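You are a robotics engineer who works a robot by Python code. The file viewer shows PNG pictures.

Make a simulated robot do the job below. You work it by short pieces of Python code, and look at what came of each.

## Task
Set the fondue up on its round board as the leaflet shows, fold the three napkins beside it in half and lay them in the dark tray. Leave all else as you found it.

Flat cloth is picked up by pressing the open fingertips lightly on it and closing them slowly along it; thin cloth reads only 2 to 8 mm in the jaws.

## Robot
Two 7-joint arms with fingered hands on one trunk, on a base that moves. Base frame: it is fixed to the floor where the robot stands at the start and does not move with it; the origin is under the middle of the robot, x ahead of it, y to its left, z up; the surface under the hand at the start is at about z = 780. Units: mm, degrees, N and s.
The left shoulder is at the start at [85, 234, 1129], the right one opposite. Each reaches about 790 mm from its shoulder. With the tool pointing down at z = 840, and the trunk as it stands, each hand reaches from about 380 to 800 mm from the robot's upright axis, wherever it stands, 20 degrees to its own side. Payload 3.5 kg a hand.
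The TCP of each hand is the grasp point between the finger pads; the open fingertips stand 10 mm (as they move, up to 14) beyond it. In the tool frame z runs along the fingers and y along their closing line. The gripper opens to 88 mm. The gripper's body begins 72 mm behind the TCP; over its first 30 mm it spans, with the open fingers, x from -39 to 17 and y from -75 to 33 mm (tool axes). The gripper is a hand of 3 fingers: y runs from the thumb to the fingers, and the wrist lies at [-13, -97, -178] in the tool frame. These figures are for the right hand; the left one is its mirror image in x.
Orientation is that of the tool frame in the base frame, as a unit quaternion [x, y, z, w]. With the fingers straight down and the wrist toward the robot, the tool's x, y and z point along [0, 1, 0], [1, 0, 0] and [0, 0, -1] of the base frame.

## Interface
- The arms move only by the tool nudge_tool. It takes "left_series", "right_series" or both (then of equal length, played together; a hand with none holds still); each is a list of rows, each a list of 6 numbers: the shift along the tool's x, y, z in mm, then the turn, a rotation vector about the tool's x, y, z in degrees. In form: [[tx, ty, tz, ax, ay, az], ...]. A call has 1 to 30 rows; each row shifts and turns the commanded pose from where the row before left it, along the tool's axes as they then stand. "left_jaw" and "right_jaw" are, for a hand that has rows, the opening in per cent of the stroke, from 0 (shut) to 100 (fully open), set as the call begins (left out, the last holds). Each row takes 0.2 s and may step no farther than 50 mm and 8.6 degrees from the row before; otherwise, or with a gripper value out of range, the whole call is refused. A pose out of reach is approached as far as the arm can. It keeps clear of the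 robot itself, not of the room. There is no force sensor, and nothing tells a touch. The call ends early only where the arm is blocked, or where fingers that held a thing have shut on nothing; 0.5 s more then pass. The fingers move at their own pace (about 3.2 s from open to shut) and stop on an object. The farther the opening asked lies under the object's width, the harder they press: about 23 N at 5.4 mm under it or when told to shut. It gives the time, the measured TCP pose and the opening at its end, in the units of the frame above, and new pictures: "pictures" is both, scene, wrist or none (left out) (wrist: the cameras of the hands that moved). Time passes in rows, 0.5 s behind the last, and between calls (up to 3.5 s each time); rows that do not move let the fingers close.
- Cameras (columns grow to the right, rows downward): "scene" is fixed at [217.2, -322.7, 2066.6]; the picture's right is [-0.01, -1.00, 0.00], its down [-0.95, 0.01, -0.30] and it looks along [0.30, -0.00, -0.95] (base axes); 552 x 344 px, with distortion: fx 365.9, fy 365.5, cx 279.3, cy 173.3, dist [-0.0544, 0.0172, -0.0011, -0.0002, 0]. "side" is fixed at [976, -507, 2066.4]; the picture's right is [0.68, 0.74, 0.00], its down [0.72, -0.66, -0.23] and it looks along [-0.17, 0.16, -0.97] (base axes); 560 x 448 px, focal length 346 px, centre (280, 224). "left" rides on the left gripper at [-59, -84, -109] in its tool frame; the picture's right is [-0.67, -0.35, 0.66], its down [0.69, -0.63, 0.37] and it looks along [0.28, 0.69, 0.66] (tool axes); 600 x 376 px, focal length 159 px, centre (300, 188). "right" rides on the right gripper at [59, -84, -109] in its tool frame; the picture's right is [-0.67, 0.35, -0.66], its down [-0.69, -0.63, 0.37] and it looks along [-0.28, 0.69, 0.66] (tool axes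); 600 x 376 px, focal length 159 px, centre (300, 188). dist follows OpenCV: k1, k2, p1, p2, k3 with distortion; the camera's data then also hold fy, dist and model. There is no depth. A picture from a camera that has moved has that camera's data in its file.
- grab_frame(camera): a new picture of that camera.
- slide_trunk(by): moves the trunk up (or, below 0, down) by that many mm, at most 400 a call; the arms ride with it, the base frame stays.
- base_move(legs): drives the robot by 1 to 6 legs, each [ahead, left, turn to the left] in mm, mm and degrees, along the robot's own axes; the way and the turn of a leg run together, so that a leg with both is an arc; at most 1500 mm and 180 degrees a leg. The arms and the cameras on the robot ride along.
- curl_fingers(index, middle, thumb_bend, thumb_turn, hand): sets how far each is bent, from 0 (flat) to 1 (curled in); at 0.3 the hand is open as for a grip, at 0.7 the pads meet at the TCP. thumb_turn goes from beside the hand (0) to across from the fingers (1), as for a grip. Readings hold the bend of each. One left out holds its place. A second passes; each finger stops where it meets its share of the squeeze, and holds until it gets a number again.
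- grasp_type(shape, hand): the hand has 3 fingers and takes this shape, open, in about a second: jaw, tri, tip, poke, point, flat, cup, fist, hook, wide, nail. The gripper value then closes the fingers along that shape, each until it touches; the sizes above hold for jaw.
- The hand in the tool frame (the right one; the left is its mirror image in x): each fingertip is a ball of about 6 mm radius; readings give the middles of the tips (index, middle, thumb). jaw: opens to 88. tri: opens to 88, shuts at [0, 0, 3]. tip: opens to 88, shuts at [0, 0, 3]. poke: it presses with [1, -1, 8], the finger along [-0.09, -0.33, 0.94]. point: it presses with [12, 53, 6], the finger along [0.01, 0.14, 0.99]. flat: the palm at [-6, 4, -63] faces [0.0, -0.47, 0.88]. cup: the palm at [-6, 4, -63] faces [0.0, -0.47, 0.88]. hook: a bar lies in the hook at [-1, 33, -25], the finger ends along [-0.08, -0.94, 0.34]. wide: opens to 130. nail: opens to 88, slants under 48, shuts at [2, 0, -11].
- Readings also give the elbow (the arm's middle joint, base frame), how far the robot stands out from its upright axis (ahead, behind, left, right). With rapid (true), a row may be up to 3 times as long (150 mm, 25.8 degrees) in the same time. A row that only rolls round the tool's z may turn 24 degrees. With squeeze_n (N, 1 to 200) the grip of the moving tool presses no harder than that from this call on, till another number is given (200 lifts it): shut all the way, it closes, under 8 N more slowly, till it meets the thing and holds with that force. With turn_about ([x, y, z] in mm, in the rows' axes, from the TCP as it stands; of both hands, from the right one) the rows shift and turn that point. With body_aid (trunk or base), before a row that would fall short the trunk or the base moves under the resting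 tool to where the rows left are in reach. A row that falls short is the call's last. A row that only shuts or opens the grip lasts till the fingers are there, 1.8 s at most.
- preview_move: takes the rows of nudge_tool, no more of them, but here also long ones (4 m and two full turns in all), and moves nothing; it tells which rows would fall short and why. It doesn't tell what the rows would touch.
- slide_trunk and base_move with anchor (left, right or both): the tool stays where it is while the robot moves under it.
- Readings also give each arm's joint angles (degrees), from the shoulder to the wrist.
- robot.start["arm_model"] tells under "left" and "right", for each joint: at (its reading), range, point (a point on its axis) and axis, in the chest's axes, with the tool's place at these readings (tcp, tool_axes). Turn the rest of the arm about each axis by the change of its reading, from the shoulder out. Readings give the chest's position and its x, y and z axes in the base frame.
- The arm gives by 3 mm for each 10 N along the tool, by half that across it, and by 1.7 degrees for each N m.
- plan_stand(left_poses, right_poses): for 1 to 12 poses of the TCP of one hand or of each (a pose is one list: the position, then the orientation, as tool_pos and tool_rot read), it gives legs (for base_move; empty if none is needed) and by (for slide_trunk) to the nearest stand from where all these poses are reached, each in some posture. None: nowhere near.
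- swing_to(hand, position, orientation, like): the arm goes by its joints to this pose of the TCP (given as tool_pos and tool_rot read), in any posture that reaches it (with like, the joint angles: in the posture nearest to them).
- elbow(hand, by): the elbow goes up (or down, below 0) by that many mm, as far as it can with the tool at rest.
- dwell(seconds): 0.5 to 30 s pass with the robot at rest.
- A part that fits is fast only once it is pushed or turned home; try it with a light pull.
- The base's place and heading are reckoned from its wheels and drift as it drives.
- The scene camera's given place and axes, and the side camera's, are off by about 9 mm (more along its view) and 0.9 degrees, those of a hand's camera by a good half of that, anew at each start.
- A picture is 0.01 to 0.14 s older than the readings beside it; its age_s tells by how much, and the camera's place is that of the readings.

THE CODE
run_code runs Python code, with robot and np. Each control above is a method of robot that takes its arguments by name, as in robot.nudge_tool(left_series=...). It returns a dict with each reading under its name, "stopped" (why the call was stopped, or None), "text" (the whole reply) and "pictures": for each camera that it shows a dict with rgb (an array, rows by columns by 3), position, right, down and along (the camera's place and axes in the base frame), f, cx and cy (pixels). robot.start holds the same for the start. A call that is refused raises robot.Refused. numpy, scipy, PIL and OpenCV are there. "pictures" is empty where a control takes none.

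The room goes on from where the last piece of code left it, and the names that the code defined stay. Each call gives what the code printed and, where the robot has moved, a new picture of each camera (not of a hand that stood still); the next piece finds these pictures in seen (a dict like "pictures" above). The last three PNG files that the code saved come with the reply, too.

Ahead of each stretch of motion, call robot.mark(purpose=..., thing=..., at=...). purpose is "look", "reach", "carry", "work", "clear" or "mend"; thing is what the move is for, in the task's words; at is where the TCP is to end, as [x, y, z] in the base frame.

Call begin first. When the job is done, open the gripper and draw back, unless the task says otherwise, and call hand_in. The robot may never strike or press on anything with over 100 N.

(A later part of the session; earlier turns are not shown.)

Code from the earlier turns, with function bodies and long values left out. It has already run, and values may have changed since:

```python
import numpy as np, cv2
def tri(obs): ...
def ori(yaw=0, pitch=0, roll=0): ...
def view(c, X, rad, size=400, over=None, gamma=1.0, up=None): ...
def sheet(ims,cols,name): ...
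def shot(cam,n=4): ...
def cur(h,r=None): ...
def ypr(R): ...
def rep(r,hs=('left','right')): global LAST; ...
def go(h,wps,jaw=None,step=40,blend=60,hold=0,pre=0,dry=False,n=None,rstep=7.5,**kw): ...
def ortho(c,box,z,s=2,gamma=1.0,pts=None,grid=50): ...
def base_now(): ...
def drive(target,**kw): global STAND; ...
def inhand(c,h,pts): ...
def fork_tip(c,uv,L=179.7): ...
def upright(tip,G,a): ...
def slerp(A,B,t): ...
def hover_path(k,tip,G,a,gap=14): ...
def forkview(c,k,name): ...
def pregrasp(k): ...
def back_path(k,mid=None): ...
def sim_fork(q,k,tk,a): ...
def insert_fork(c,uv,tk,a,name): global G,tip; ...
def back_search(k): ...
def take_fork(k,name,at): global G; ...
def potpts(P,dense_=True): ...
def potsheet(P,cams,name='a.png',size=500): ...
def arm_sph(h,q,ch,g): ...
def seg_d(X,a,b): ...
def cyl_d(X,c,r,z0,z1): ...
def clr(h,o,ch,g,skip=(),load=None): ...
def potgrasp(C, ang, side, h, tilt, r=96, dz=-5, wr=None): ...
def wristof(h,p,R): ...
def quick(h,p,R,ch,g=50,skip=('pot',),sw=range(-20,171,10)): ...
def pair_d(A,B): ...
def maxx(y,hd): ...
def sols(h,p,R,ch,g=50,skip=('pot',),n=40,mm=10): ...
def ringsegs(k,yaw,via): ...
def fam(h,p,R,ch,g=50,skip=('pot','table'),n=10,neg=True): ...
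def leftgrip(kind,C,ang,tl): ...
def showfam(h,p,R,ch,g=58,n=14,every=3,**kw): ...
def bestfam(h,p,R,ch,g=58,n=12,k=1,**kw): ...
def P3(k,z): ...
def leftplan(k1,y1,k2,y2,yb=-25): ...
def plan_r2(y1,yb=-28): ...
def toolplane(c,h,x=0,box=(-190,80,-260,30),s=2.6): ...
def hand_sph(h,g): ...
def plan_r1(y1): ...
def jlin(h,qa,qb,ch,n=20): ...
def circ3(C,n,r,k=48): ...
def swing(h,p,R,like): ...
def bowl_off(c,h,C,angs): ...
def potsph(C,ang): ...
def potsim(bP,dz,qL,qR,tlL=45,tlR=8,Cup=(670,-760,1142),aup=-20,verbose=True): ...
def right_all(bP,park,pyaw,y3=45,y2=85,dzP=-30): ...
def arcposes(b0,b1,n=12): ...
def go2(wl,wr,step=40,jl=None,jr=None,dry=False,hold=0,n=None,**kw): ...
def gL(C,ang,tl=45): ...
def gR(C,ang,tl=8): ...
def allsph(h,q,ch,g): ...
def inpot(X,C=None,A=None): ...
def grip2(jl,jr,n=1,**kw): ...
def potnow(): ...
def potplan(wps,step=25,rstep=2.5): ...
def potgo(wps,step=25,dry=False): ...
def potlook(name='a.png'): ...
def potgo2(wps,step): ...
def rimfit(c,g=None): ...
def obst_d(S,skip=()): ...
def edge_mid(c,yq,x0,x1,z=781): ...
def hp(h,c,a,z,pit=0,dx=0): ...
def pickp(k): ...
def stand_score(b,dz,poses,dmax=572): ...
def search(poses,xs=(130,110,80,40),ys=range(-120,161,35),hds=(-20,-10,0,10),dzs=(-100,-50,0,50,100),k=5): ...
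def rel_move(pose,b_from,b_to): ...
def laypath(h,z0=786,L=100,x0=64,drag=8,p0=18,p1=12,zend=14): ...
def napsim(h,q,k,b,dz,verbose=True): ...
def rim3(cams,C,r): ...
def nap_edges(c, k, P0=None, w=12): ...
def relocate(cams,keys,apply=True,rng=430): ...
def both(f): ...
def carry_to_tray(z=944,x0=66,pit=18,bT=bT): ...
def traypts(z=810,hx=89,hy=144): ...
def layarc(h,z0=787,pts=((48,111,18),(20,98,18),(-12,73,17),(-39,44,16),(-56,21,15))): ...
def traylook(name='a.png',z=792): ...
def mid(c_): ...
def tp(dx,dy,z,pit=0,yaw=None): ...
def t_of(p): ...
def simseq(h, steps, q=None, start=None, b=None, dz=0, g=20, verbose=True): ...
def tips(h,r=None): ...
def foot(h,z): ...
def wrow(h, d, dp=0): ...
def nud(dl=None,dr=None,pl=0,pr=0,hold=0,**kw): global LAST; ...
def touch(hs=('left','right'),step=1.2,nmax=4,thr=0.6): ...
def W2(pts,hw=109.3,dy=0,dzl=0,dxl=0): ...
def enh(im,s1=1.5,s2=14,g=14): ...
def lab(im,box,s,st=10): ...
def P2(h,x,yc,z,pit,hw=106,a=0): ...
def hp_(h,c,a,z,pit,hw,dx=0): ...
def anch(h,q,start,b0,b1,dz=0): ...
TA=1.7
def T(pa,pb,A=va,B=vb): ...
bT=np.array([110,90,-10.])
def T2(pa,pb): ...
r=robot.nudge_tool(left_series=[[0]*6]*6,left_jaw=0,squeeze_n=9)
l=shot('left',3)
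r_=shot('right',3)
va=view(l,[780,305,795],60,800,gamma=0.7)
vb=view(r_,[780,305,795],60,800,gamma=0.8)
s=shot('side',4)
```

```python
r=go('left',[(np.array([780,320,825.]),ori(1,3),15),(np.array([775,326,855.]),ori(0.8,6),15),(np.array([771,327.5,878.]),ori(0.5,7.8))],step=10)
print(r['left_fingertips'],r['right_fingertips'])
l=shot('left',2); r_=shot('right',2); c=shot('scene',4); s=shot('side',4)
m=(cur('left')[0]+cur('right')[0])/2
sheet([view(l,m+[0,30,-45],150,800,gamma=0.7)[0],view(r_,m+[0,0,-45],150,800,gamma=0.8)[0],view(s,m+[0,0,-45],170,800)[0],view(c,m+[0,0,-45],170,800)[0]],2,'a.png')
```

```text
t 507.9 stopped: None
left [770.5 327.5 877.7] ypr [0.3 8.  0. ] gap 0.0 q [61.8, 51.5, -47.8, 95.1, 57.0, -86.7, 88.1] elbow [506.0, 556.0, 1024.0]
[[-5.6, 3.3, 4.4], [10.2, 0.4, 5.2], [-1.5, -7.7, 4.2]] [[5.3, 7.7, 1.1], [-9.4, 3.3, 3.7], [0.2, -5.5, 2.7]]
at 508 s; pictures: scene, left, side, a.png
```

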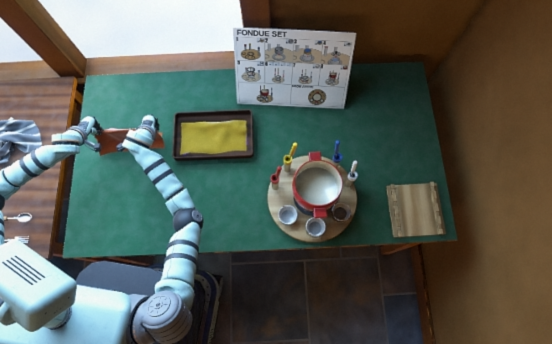

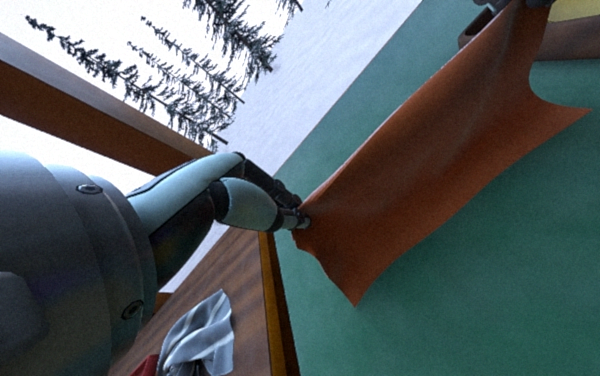

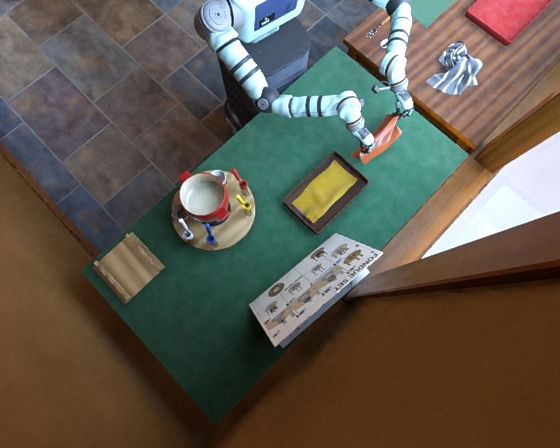

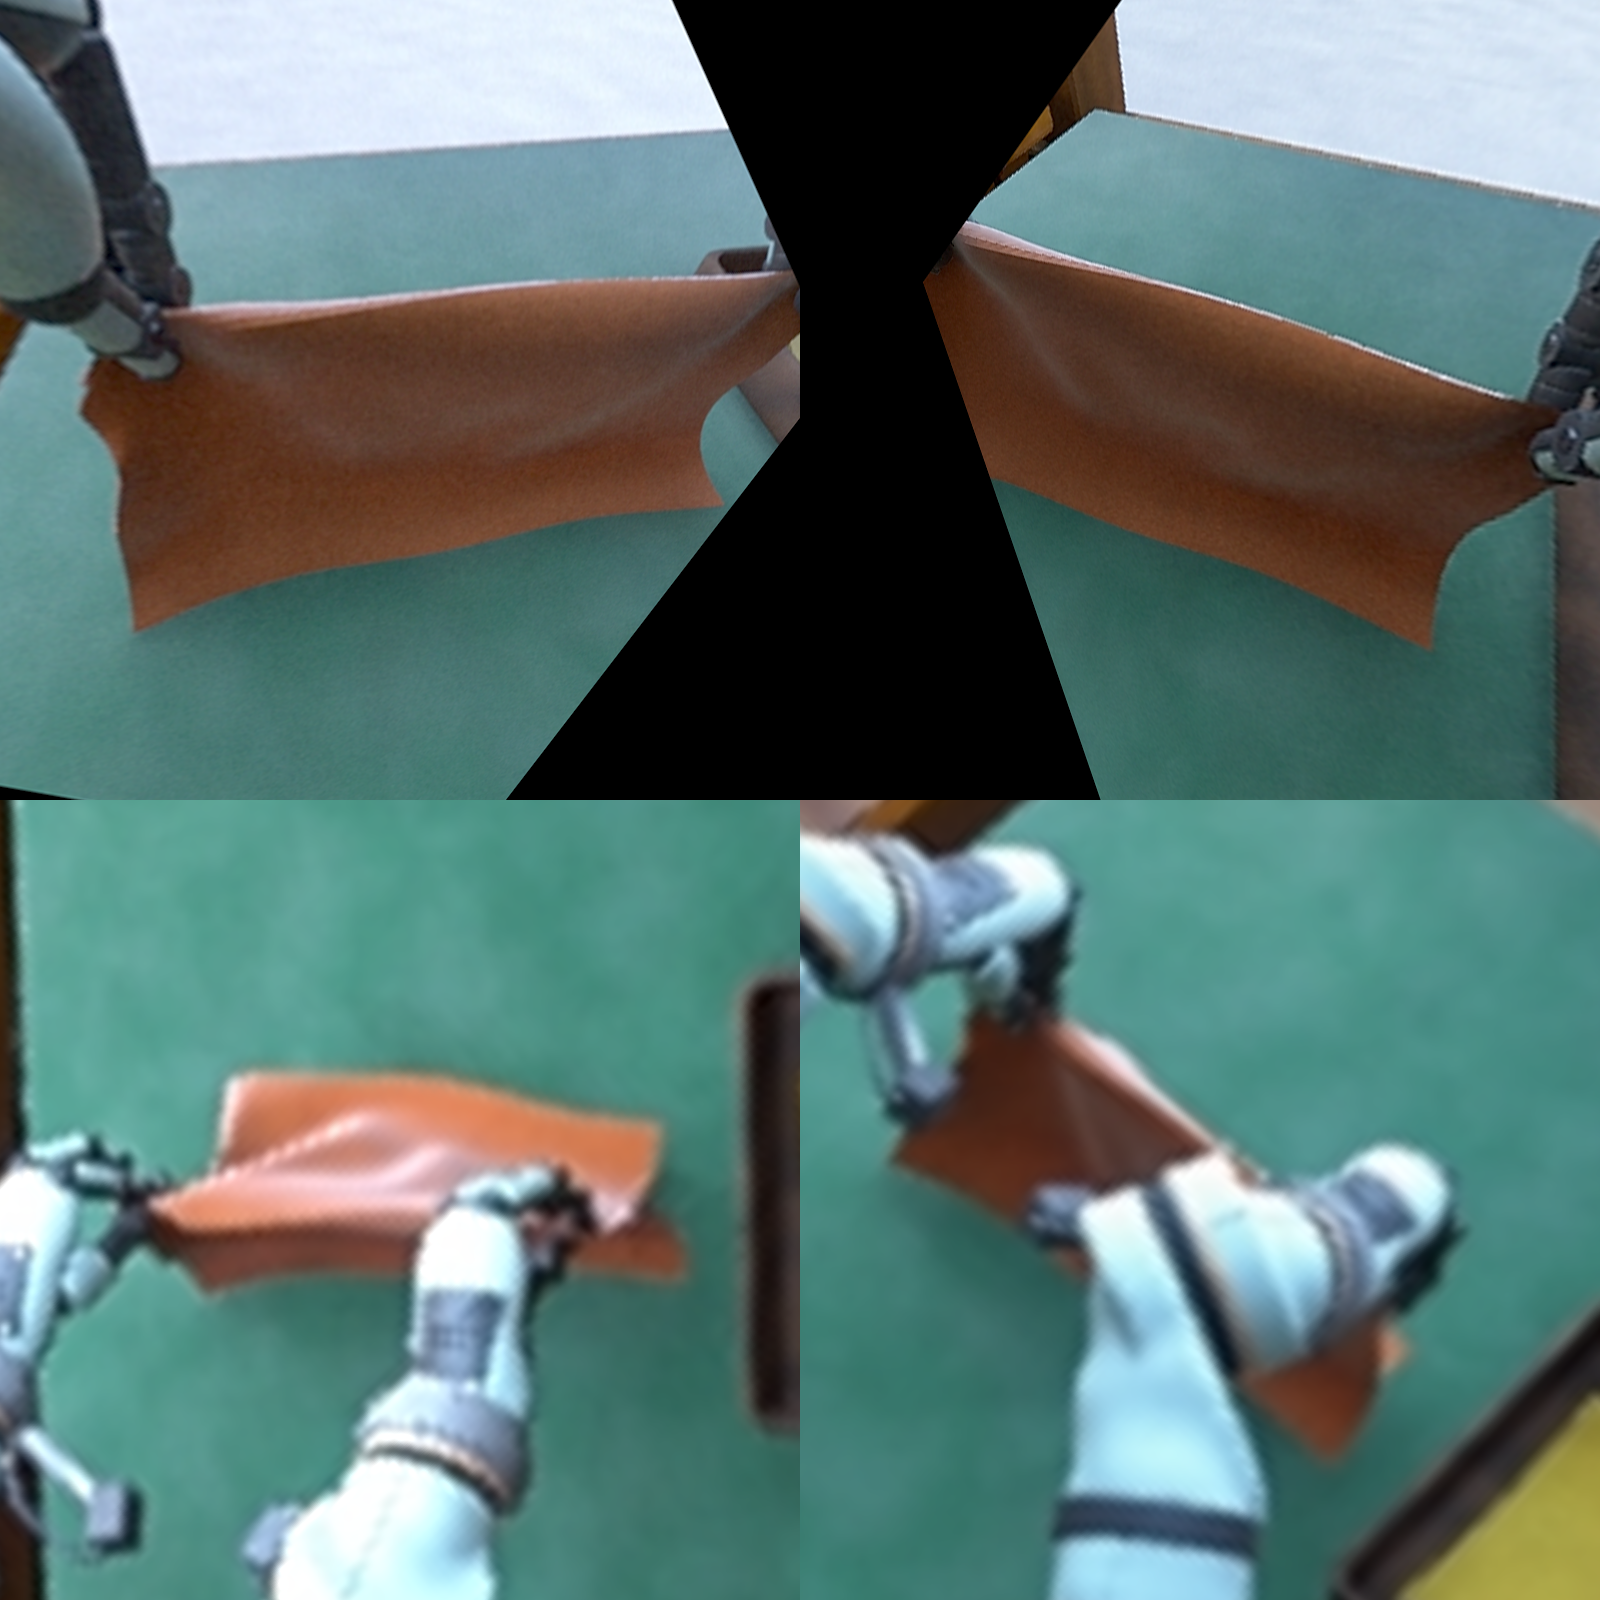

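```python
robot.mark(purpose='work',thing='orange napkin (fold in half)',at=[638,45,928])
HW=102.0; DY=-7
b0=base_now(); W={}
for h,sg in (('left',1),('right',-1)):
    fin=rel_move(tp(-150,sg*HW+DY,928,12),bT,b0)
    W[h]=[hp_(h,(757,225),0.8,916,11,HW)+(25,),hp_(h,(665,182),1.8,928,12,HW)+(50,),fin]
    print(fin[0].round()); simseq(h,[('lift',W[h]),('drive','base',bT)])
r=go2(W['left'],W['right'],step=19)
print(r['left_fingertips'],r['right_fingertips'])
l=shot('left',2); r_=shot('right',2); c=shot('scene',4); s=shot('side',4)
m=(cur('left')[0]+cur('right')[0])/2
sheet([view(l,m+[0,30,-55],160,800,gamma=0.7)[0],view(r_,m+[0,0,-55],160,800,gamma=0.8)[0],view(s,m+[0,0,-55],170,800)[0],view(c,m+[0,0,-55],170,800)[0]],2,'a.png')
```

```text
[633. 146. 928.]
   lift q [73, 27, -57, 109, 73, -139, 137] elb [511, 431, 1013] | elb min z 1012 y 430..580 | marg [97, 50, 90, 24, 91, 25, 35] | min|j6| 87 d 361..451 {'fred': 344, 'board': 385, 'fyel': 401, 'pot': 421}
   drive tcp [630.  18. 928.] {'fred': 221, 'board': 279, 'fyel': 283, 'pot': 296}
[643. -58. 928.]
   lift q [42, 28, -9, 114, 58, -107, 55] elb [315, -177, 902] | elb min z 901 y -176..-42 | marg [102, 30, 118, 30, 106, 52, 105] | min|j6| 87 d 380..537 {'board': 144, 'fred': 166, 'pot': 211, 'stand': 222}
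   drive tcp [ 636. -186.  928.] {'board': 77, 'fred': 44, 'pot': 104, 'fyel': 106}
t 512.3 stopped: None
left [634.2 145.4 928.2] ypr [ 3.2 12.1  0.1] gap 0.0 q [72.5, 26.3, -56.0, 108.5, 71.9, -139.3, 136.7] elbow [533.0, 416.0, 1010.0]
right [643.6 -58.4 926.9] ypr [ 2.6 11.9  0. ] gap 0.0 q [43.4, 35.8, -16.1, 114.2, 59.3, -101.8, 60.3] elbow [315.0, -216.0, 927.0]
[[-5.6, 3.3, 4.4], [10.2, 0.4, 5.2], [-1.5, -7.7, 4.2]] [[5.3, 7.7, 1.1], [-9.4, 3.3, 3.7], [0.2, -5.5, 2.7]]
at 513 s; pictures: scene, right, left, side, a.png
```

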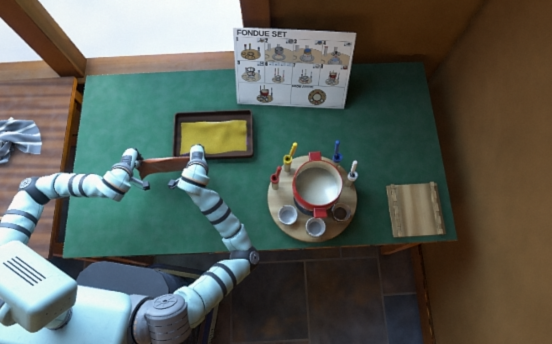

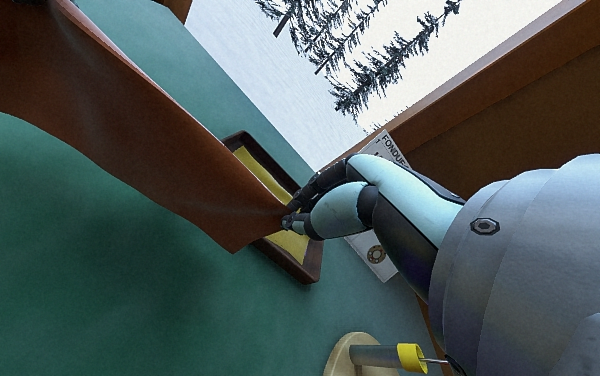

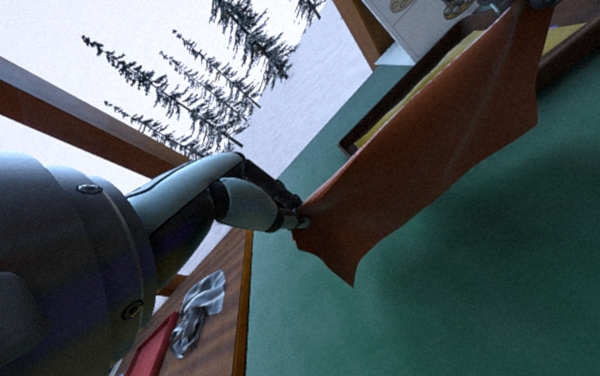

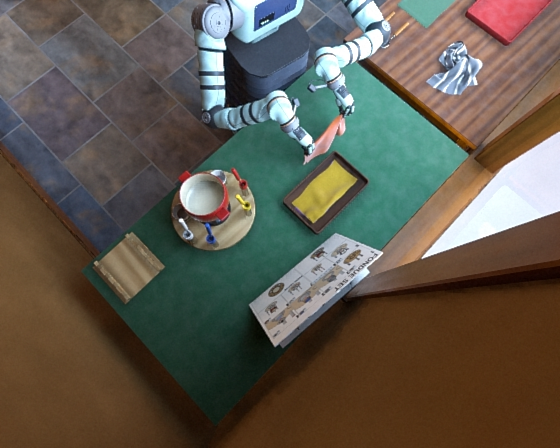

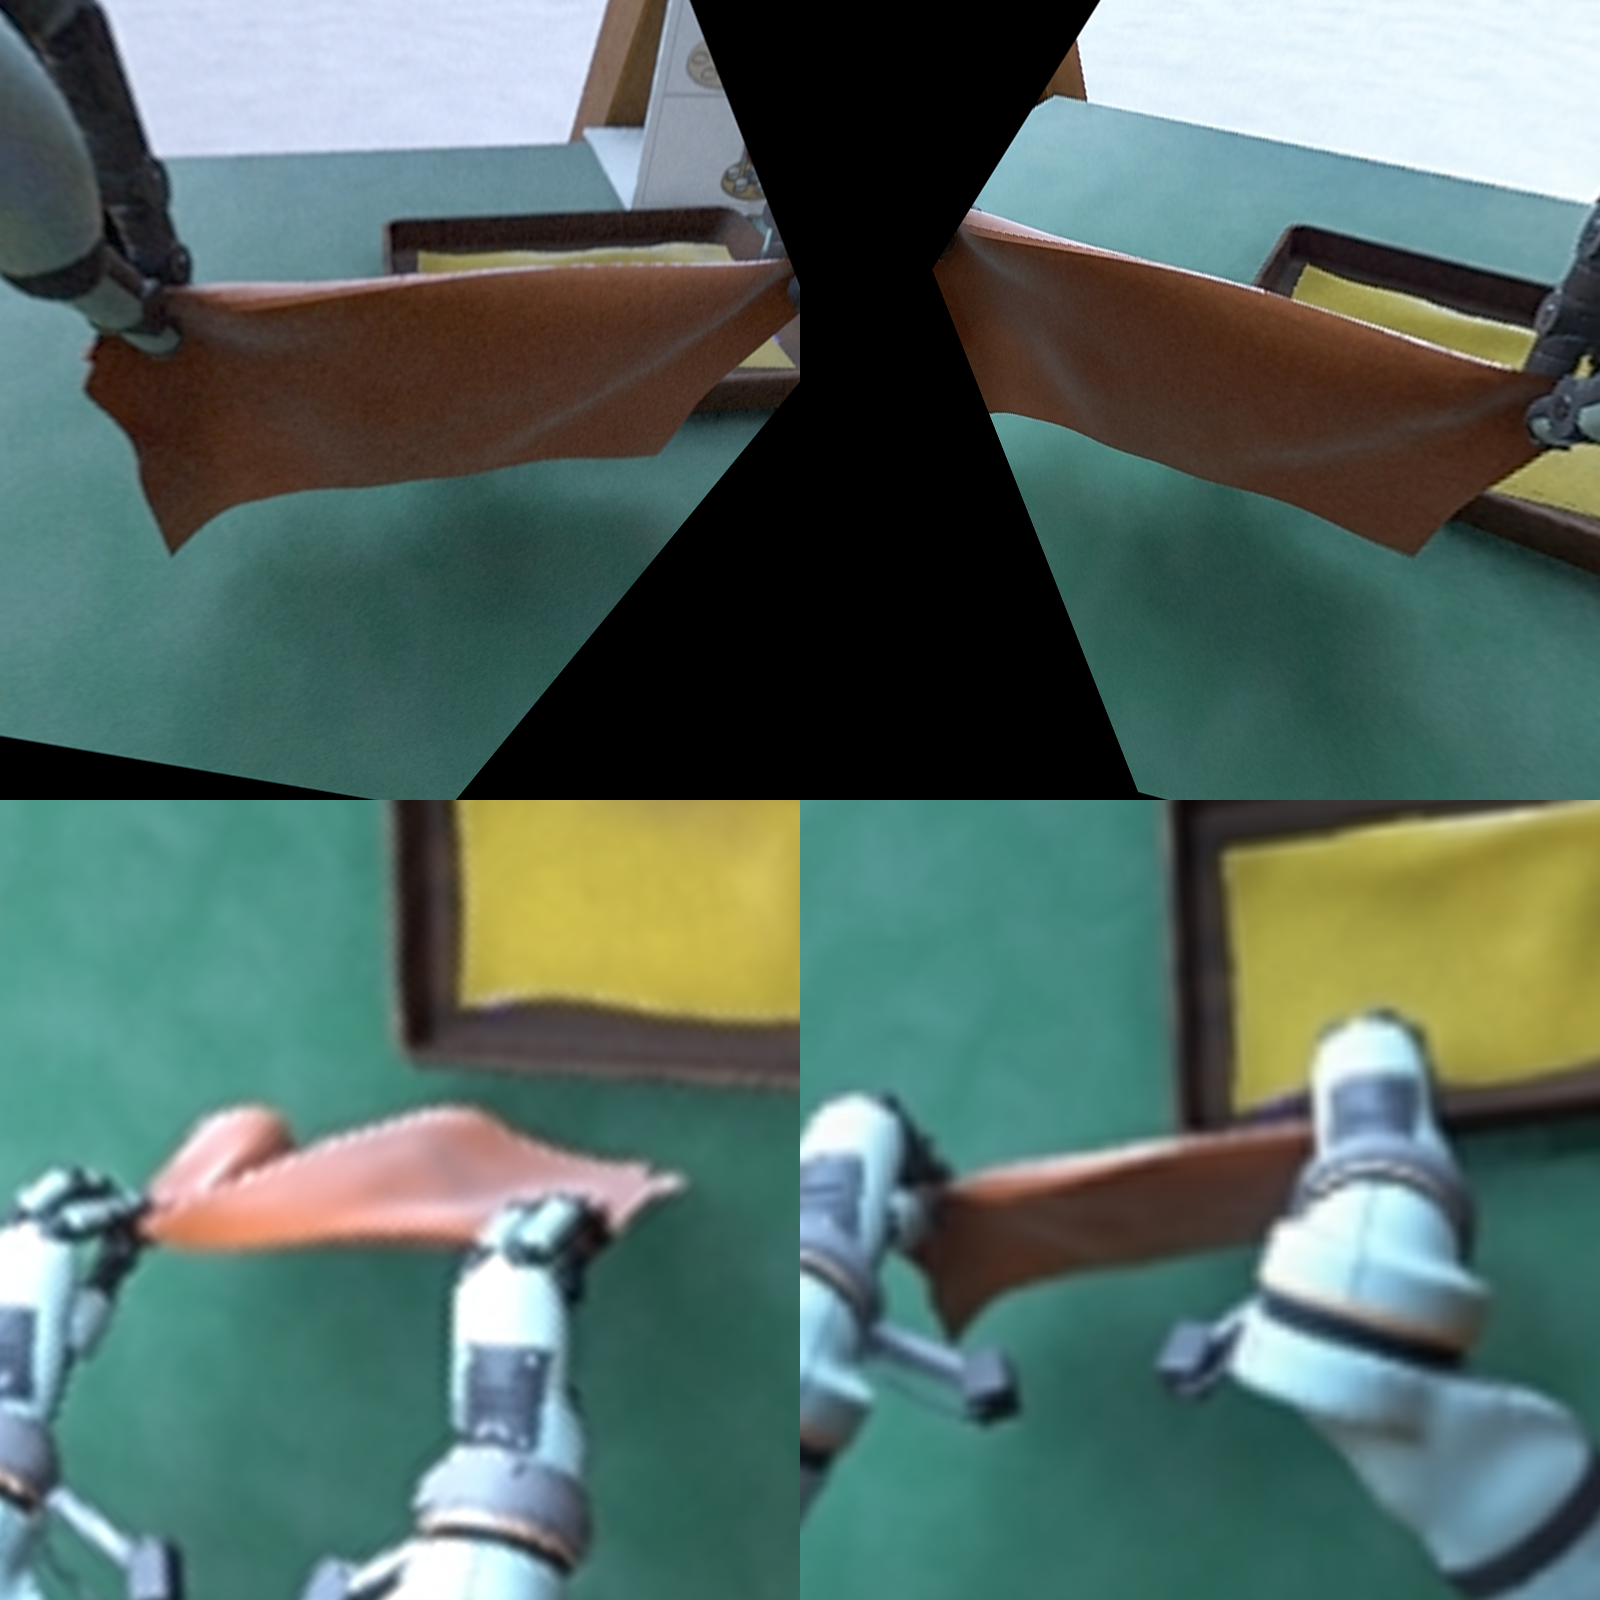

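```python
pts=[(-128,902,12,30),(-85,897,12,20),(-45,875,12,20),(-4,857,12,20),(40,822,10,0)]
wl,wr=W2(pts,hw=102,dy=-7)
for b in [(110,90,-10),(110,105,-10)]:
    print(b)
    simseq('right',[('drive','base',b),('lay',wr)]); simseq('left',[('drive','base',b),('lay',wl)])
sheet([view(s,[645,60,870],130,900)[0],view(c,[645,60,870],130,900)[0]],2,'a.png')
```

```text
(110, 90, -10)
   drive tcp [ 637. -187.  927.] {'board': 80, 'fred': 45, 'pot': 93, 'stand': 160, 'fyel': 107}
   lay q [70, 19, -26, 40, 46, -52, 25] elb [417, -225, 996] | elb min z 921 y -327..-224 | marg [100, 42, 121, 31, 106, 64, 113] | min|j6| 52 d 387..589 {'fred': 20, 'board': 75, 'pot': 76, 'leaflet': 77}
   drive tcp [632.  17. 928.] {'fred': 220, 'board': 278, 'fyel': 282, 'pot': 296}
   lay q [80, 19, -65, 51, 47, -72, 93] elb [515, 253, 1029] | elb min z 1006 y 252..311 | marg [90, 42, 82, 37, 94, 27, 37] | min|j6| 72 d 412..573 {'fred': 220, 'board': 260, 'fyel': 272, 'pot': 295}
(110, 105, -10)
   drive tcp [ 637. -172.  927.] {'board': 85, 'fred': 60, 'pot': 105, 'stand': 157, 'fyel': 121}
   lay q [70, 20, -25, 39, 47, -52, 22] elb [416, -215, 998] | elb min z 923 y -314..-214 | marg [100, 43, 122, 31, 106, 64, 113] | min|j6| 51 d 387..590 {'fred': 23, 'leaflet': 77, 'pot': 81, 'fyel': 81}
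   drive tcp [632.  32. 928.] {'fred': 235, 'board': 290, 'fyel': 296, 'pot': 311}
   lay q [81, 16, -66, 46, 47, -71, 92] elb [512, 249, 1032] | elb min z 1007 y 249..317 | marg [89, 39, 81, 37, 94, 27, 37] | min|j6| 71 d 414..581 {'fred': 222, 'board': 260, 'fyel': 272, 'pot': 297}
at 513 s; pictures: a.png
```

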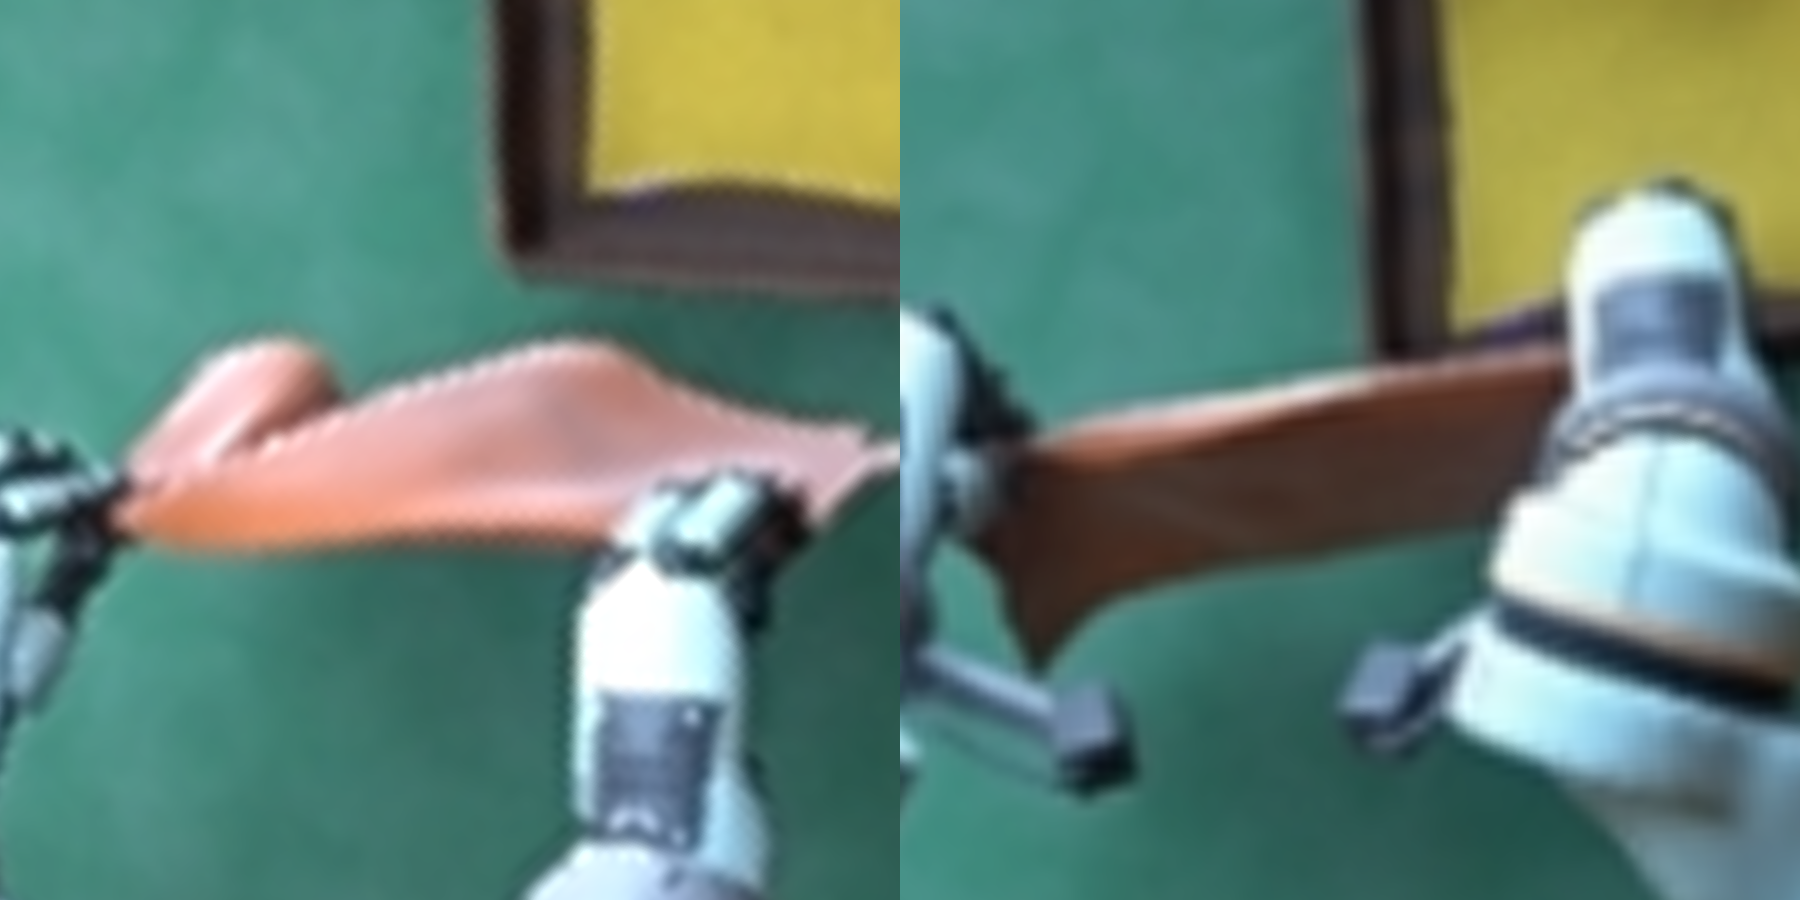

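```python
robot.mark(purpose='mend',thing='orange napkin',at=list(map(float,cur('left')[0])))
p,R=cur('left'); y,pt,ro=ypr(R)
r=go('left',[(p+[0,2,0],ori(3.0,12,14))],step=10,rstep=3.5)
print(r['left_fingertips'],r['right_fingertips'])
```

```text
t 514.4 stopped: None
left [634.4 146.6 928.6] ypr [ 3.1 11.9 13.8] gap 0.0 q [82.9, 23.9, -65.5, 100.4, 91.1, -153.4, 148.6] elbow [545.0, 383.0, 1053.0]
[[-5.6, 3.3, 4.4], [10.2, 0.4, 5.2], [-1.5, -7.7, 4.2]] [[5.3, 7.7, 1.1], [-9.4, 3.3, 3.7], [0.2, -5.5, 2.7]]
at 514 s; pictures: scene, left, side
```

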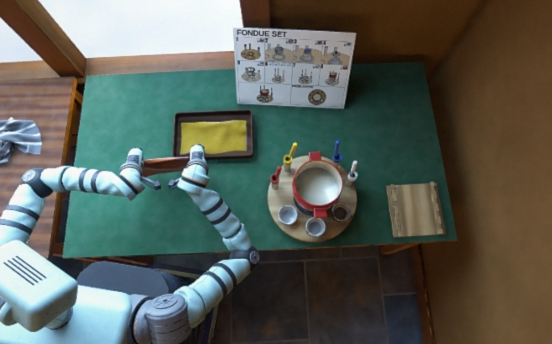

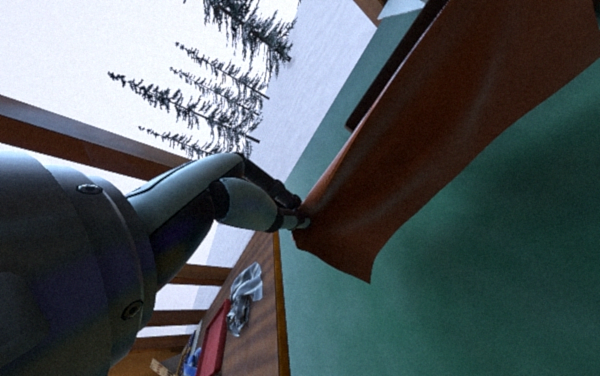

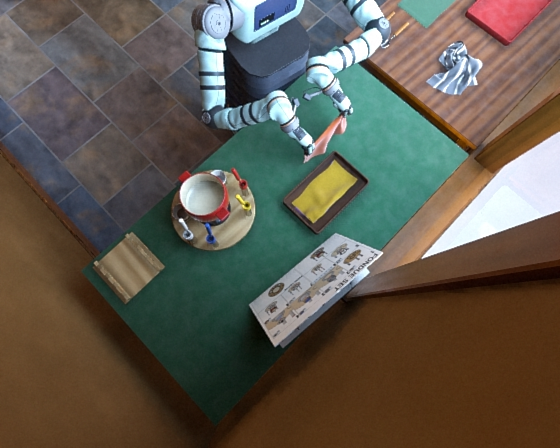

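```python
l=shot('left',2); r_=shot('right',2); c=shot('scene',4); s=shot('side',6)
m=(cur('left')[0]+cur('right')[0])/2
sheet([view(l,m+[0,30,-55],160,800,gamma=0.7)[0],view(r_,m+[0,0,-55],160,800,gamma=0.8)[0],view(s,m+[0,0,-55],150,800)[0],view(c,m+[0,0,-55],150,800)[0]],2,'a.png')
```

```text
at 516 s; pictures: a.png
```

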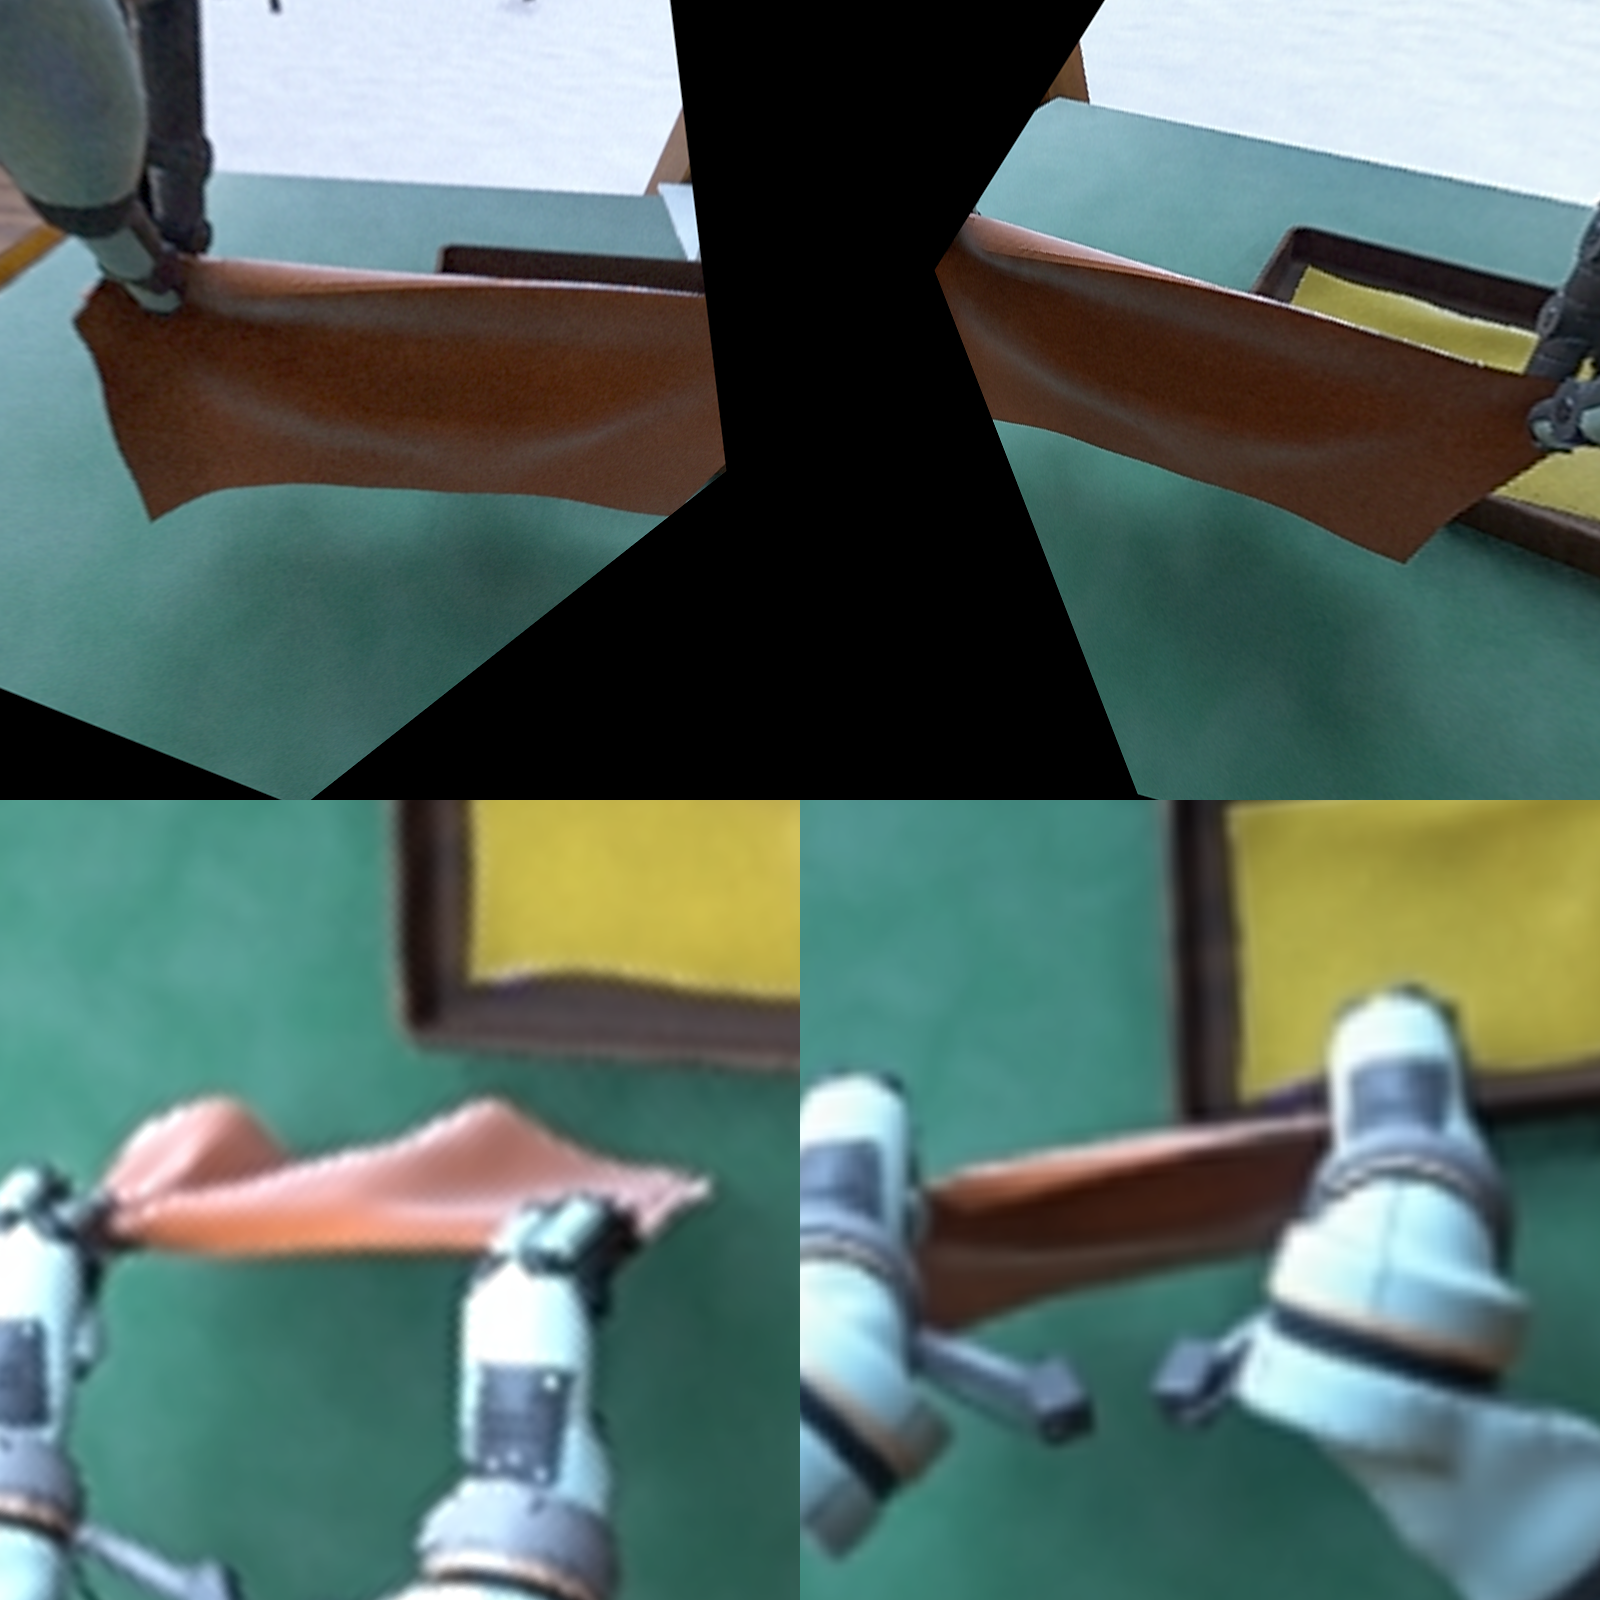

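```python
p,R=cur('left')
r=go('left',[(p+[0,4.5,0],ori(3.0,12,14))],step=3)
r=robot.elbow(hand='right',by=-40); rep(r)
print(r['left_fingertips'],r['right_fingertips'])
l=shot('left',2); r_=shot('right',2); c=shot('scene',4); s=shot('side',6)
m=(cur('left')[0]+cur('right')[0])/2; print(np.linalg.norm(cur('left')[0]-cur('right')[0]))
sheet([view(l,m+[0,30,-55],160,800,gamma=0.7)[0],view(r_,m+[0,0,-55],160,800,gamma=0.8)[0],view(s,m+[0,0,-55],150,800)[0],view(c,m+[0,0,-55],150,800)[0]],2,'a.png')
```

```text
t 516.4 stopped: None
left [634.1 150.7 928.3] ypr [ 3.  12.  14.2] gap 0.0 q [86.4, 26.0, -69.7, 101.1, 92.2, -148.9, 148.8] elbow [550.0, 386.0, 1073.0]
t 517.3 stopped: None
left [634.6 151.5 928.6] ypr [ 3.1 11.9 14.1] gap 0.0 q [86.2, 26.0, -69.6, 101.0, 91.8, -148.6, 148.4] elbow [549.0, 387.0, 1073.0]
right [643.6 -57.3 926.9] ypr [ 2.7 12.   0.1] gap 0.0 q [41.0, 23.2, -6.6, 114.1, 55.5, -109.3, 51.6] elbow [319.0, -163.0, 892.0]
[[-5.6, 3.3, 4.4], [10.2, 0.4, 5.2], [-1.5, -7.7, 4.2]] [[5.3, 7.7, 1.1], [-9.4, 3.3, 3.7], [0.2, -5.5, 2.7]]
208.91467157669905
at 518 s; pictures: scene, left, side, a.png
```

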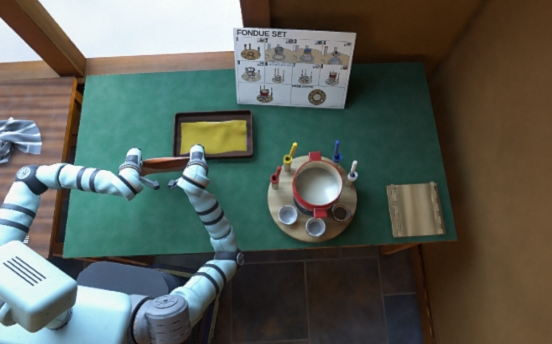

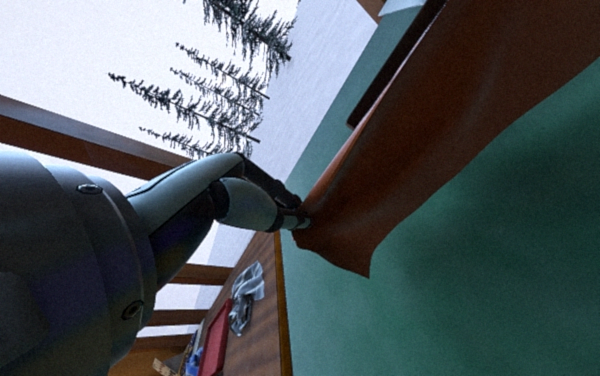

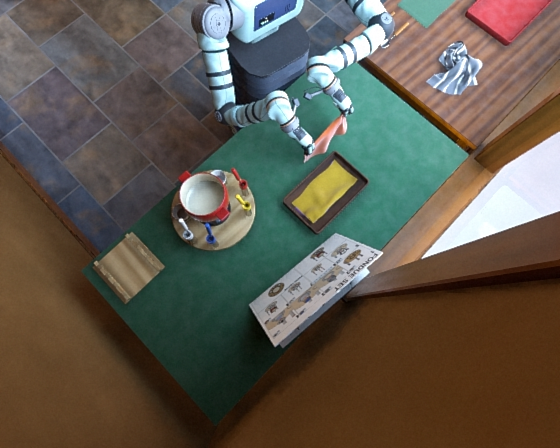

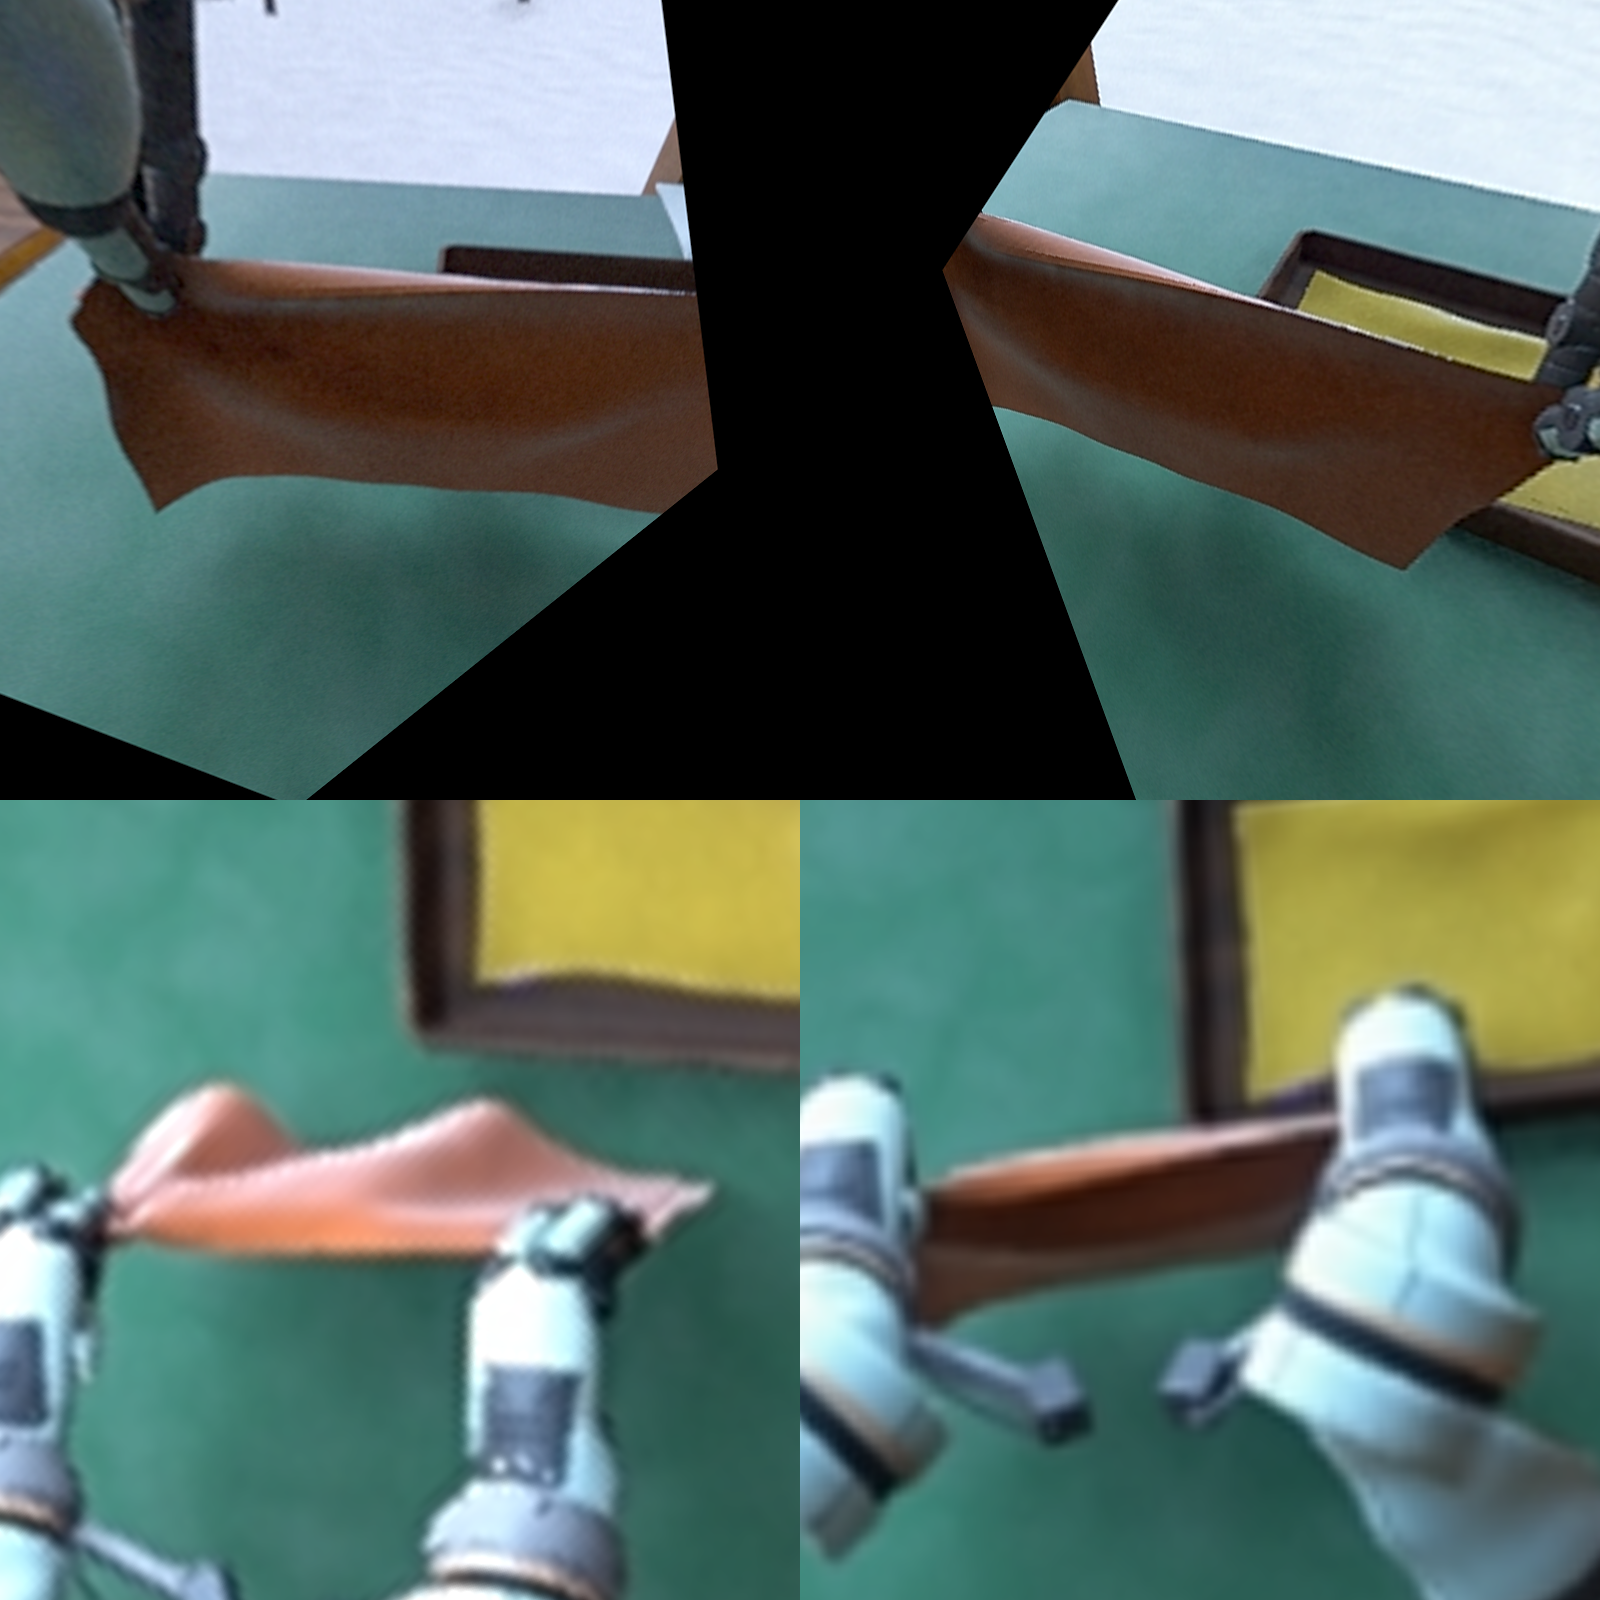

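```python
def W3(pts,hw=104.3,dy=-7):
    wl=[];wr=[]
    for a,z,p,ro,b in pts:
        pl=tp(a,dy+hw,z,p)[0]; wl.append((pl,ori(TA,p,ro))+((b,) if b else ())); wr.append(tp(a,dy-hw,z,p)+((b,) if b else ()))
    return wl,wr
pts=[(-128,898,12,13,30),(-85,893,12,12,20),(-45,873,12,10,20),(-6,857,12,8,20),(38,823,10,5,0)]
wl,wr=W3(pts)
b=(110,88,-10)
simseq('right',[('drive','base',b),('lay',wr)]); simseq('left',[('drive','base',b),('lay',wl)])
robot.mark(purpose='carry',thing='orange napkin',at=list(map(float,tp(38,-7,823)[0])))
r=drive(b)
l=shot('left',2); r_=shot('right',2); c=shot('scene',4); s=shot('side',4)
print(t_of(cur('left')[0]),t_of(cur('right')[0]))
P=np.vstack(traypts(812))
sheet([ortho(k,(660,905,-235,130),812,2.3,0.7,pts=P,grid=25) for k in (l,r_,c,s)],2,'a.png')
```

```text
drive tcp [ 637. -187.  927.] {'board': 80, 'fred': 44, 'pot': 110, 'fyel': 106}
   lay q [68, 16, -17, 42, 40, -56, 22] elb [413, -218, 986] | elb min z 889 y -278..-218 | marg [102, 39, 130, 31, 110, 57, 121] | min|j6| 55 d 386..586 {'fred': 27, 'board': 75, 'leaflet': 79, 'fyel': 81}
   drive tcp [632.  21. 929.] {'fred': 201, 'board': 251, 'fyel': 263, 'pot': 273}
   lay q [83, 18, -72, 48, 52, -75, 94] elb [517, 239, 1043] | elb min z 1042 y 239..279 | marg [85, 41, 75, 44, 75, 17, 26] | min|j6| 75 d 440..577 {'fred': 201, 'board': 236, 'fyel': 255, 'pot': 273}
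t 519.3 stopped: None
left [632.6  21.6 928.4] ypr [ 1.6 11.9 14.2] gap 0.0 q [86.2, 25.9, -69.6, 101.0, 91.8, -148.6, 148.4] elbow [549.0, 261.0, 1072.0]
right [ 636.9 -187.3  926.1] ypr [ 1.4 12.   0.1] gap 0.0 q [41.0, 23.2, -6.7, 114.1, 55.4, -109.3, 51.7] elbow [306.0, -283.0, 892.0]
base [123.3, 92.3, -12.5] [106.3  92.  -10.5]
[-147.50598702   99.02407933] [-149.39319504 -109.88752505]
at 520 s; pictures: scene, right, left, side, a.png
```

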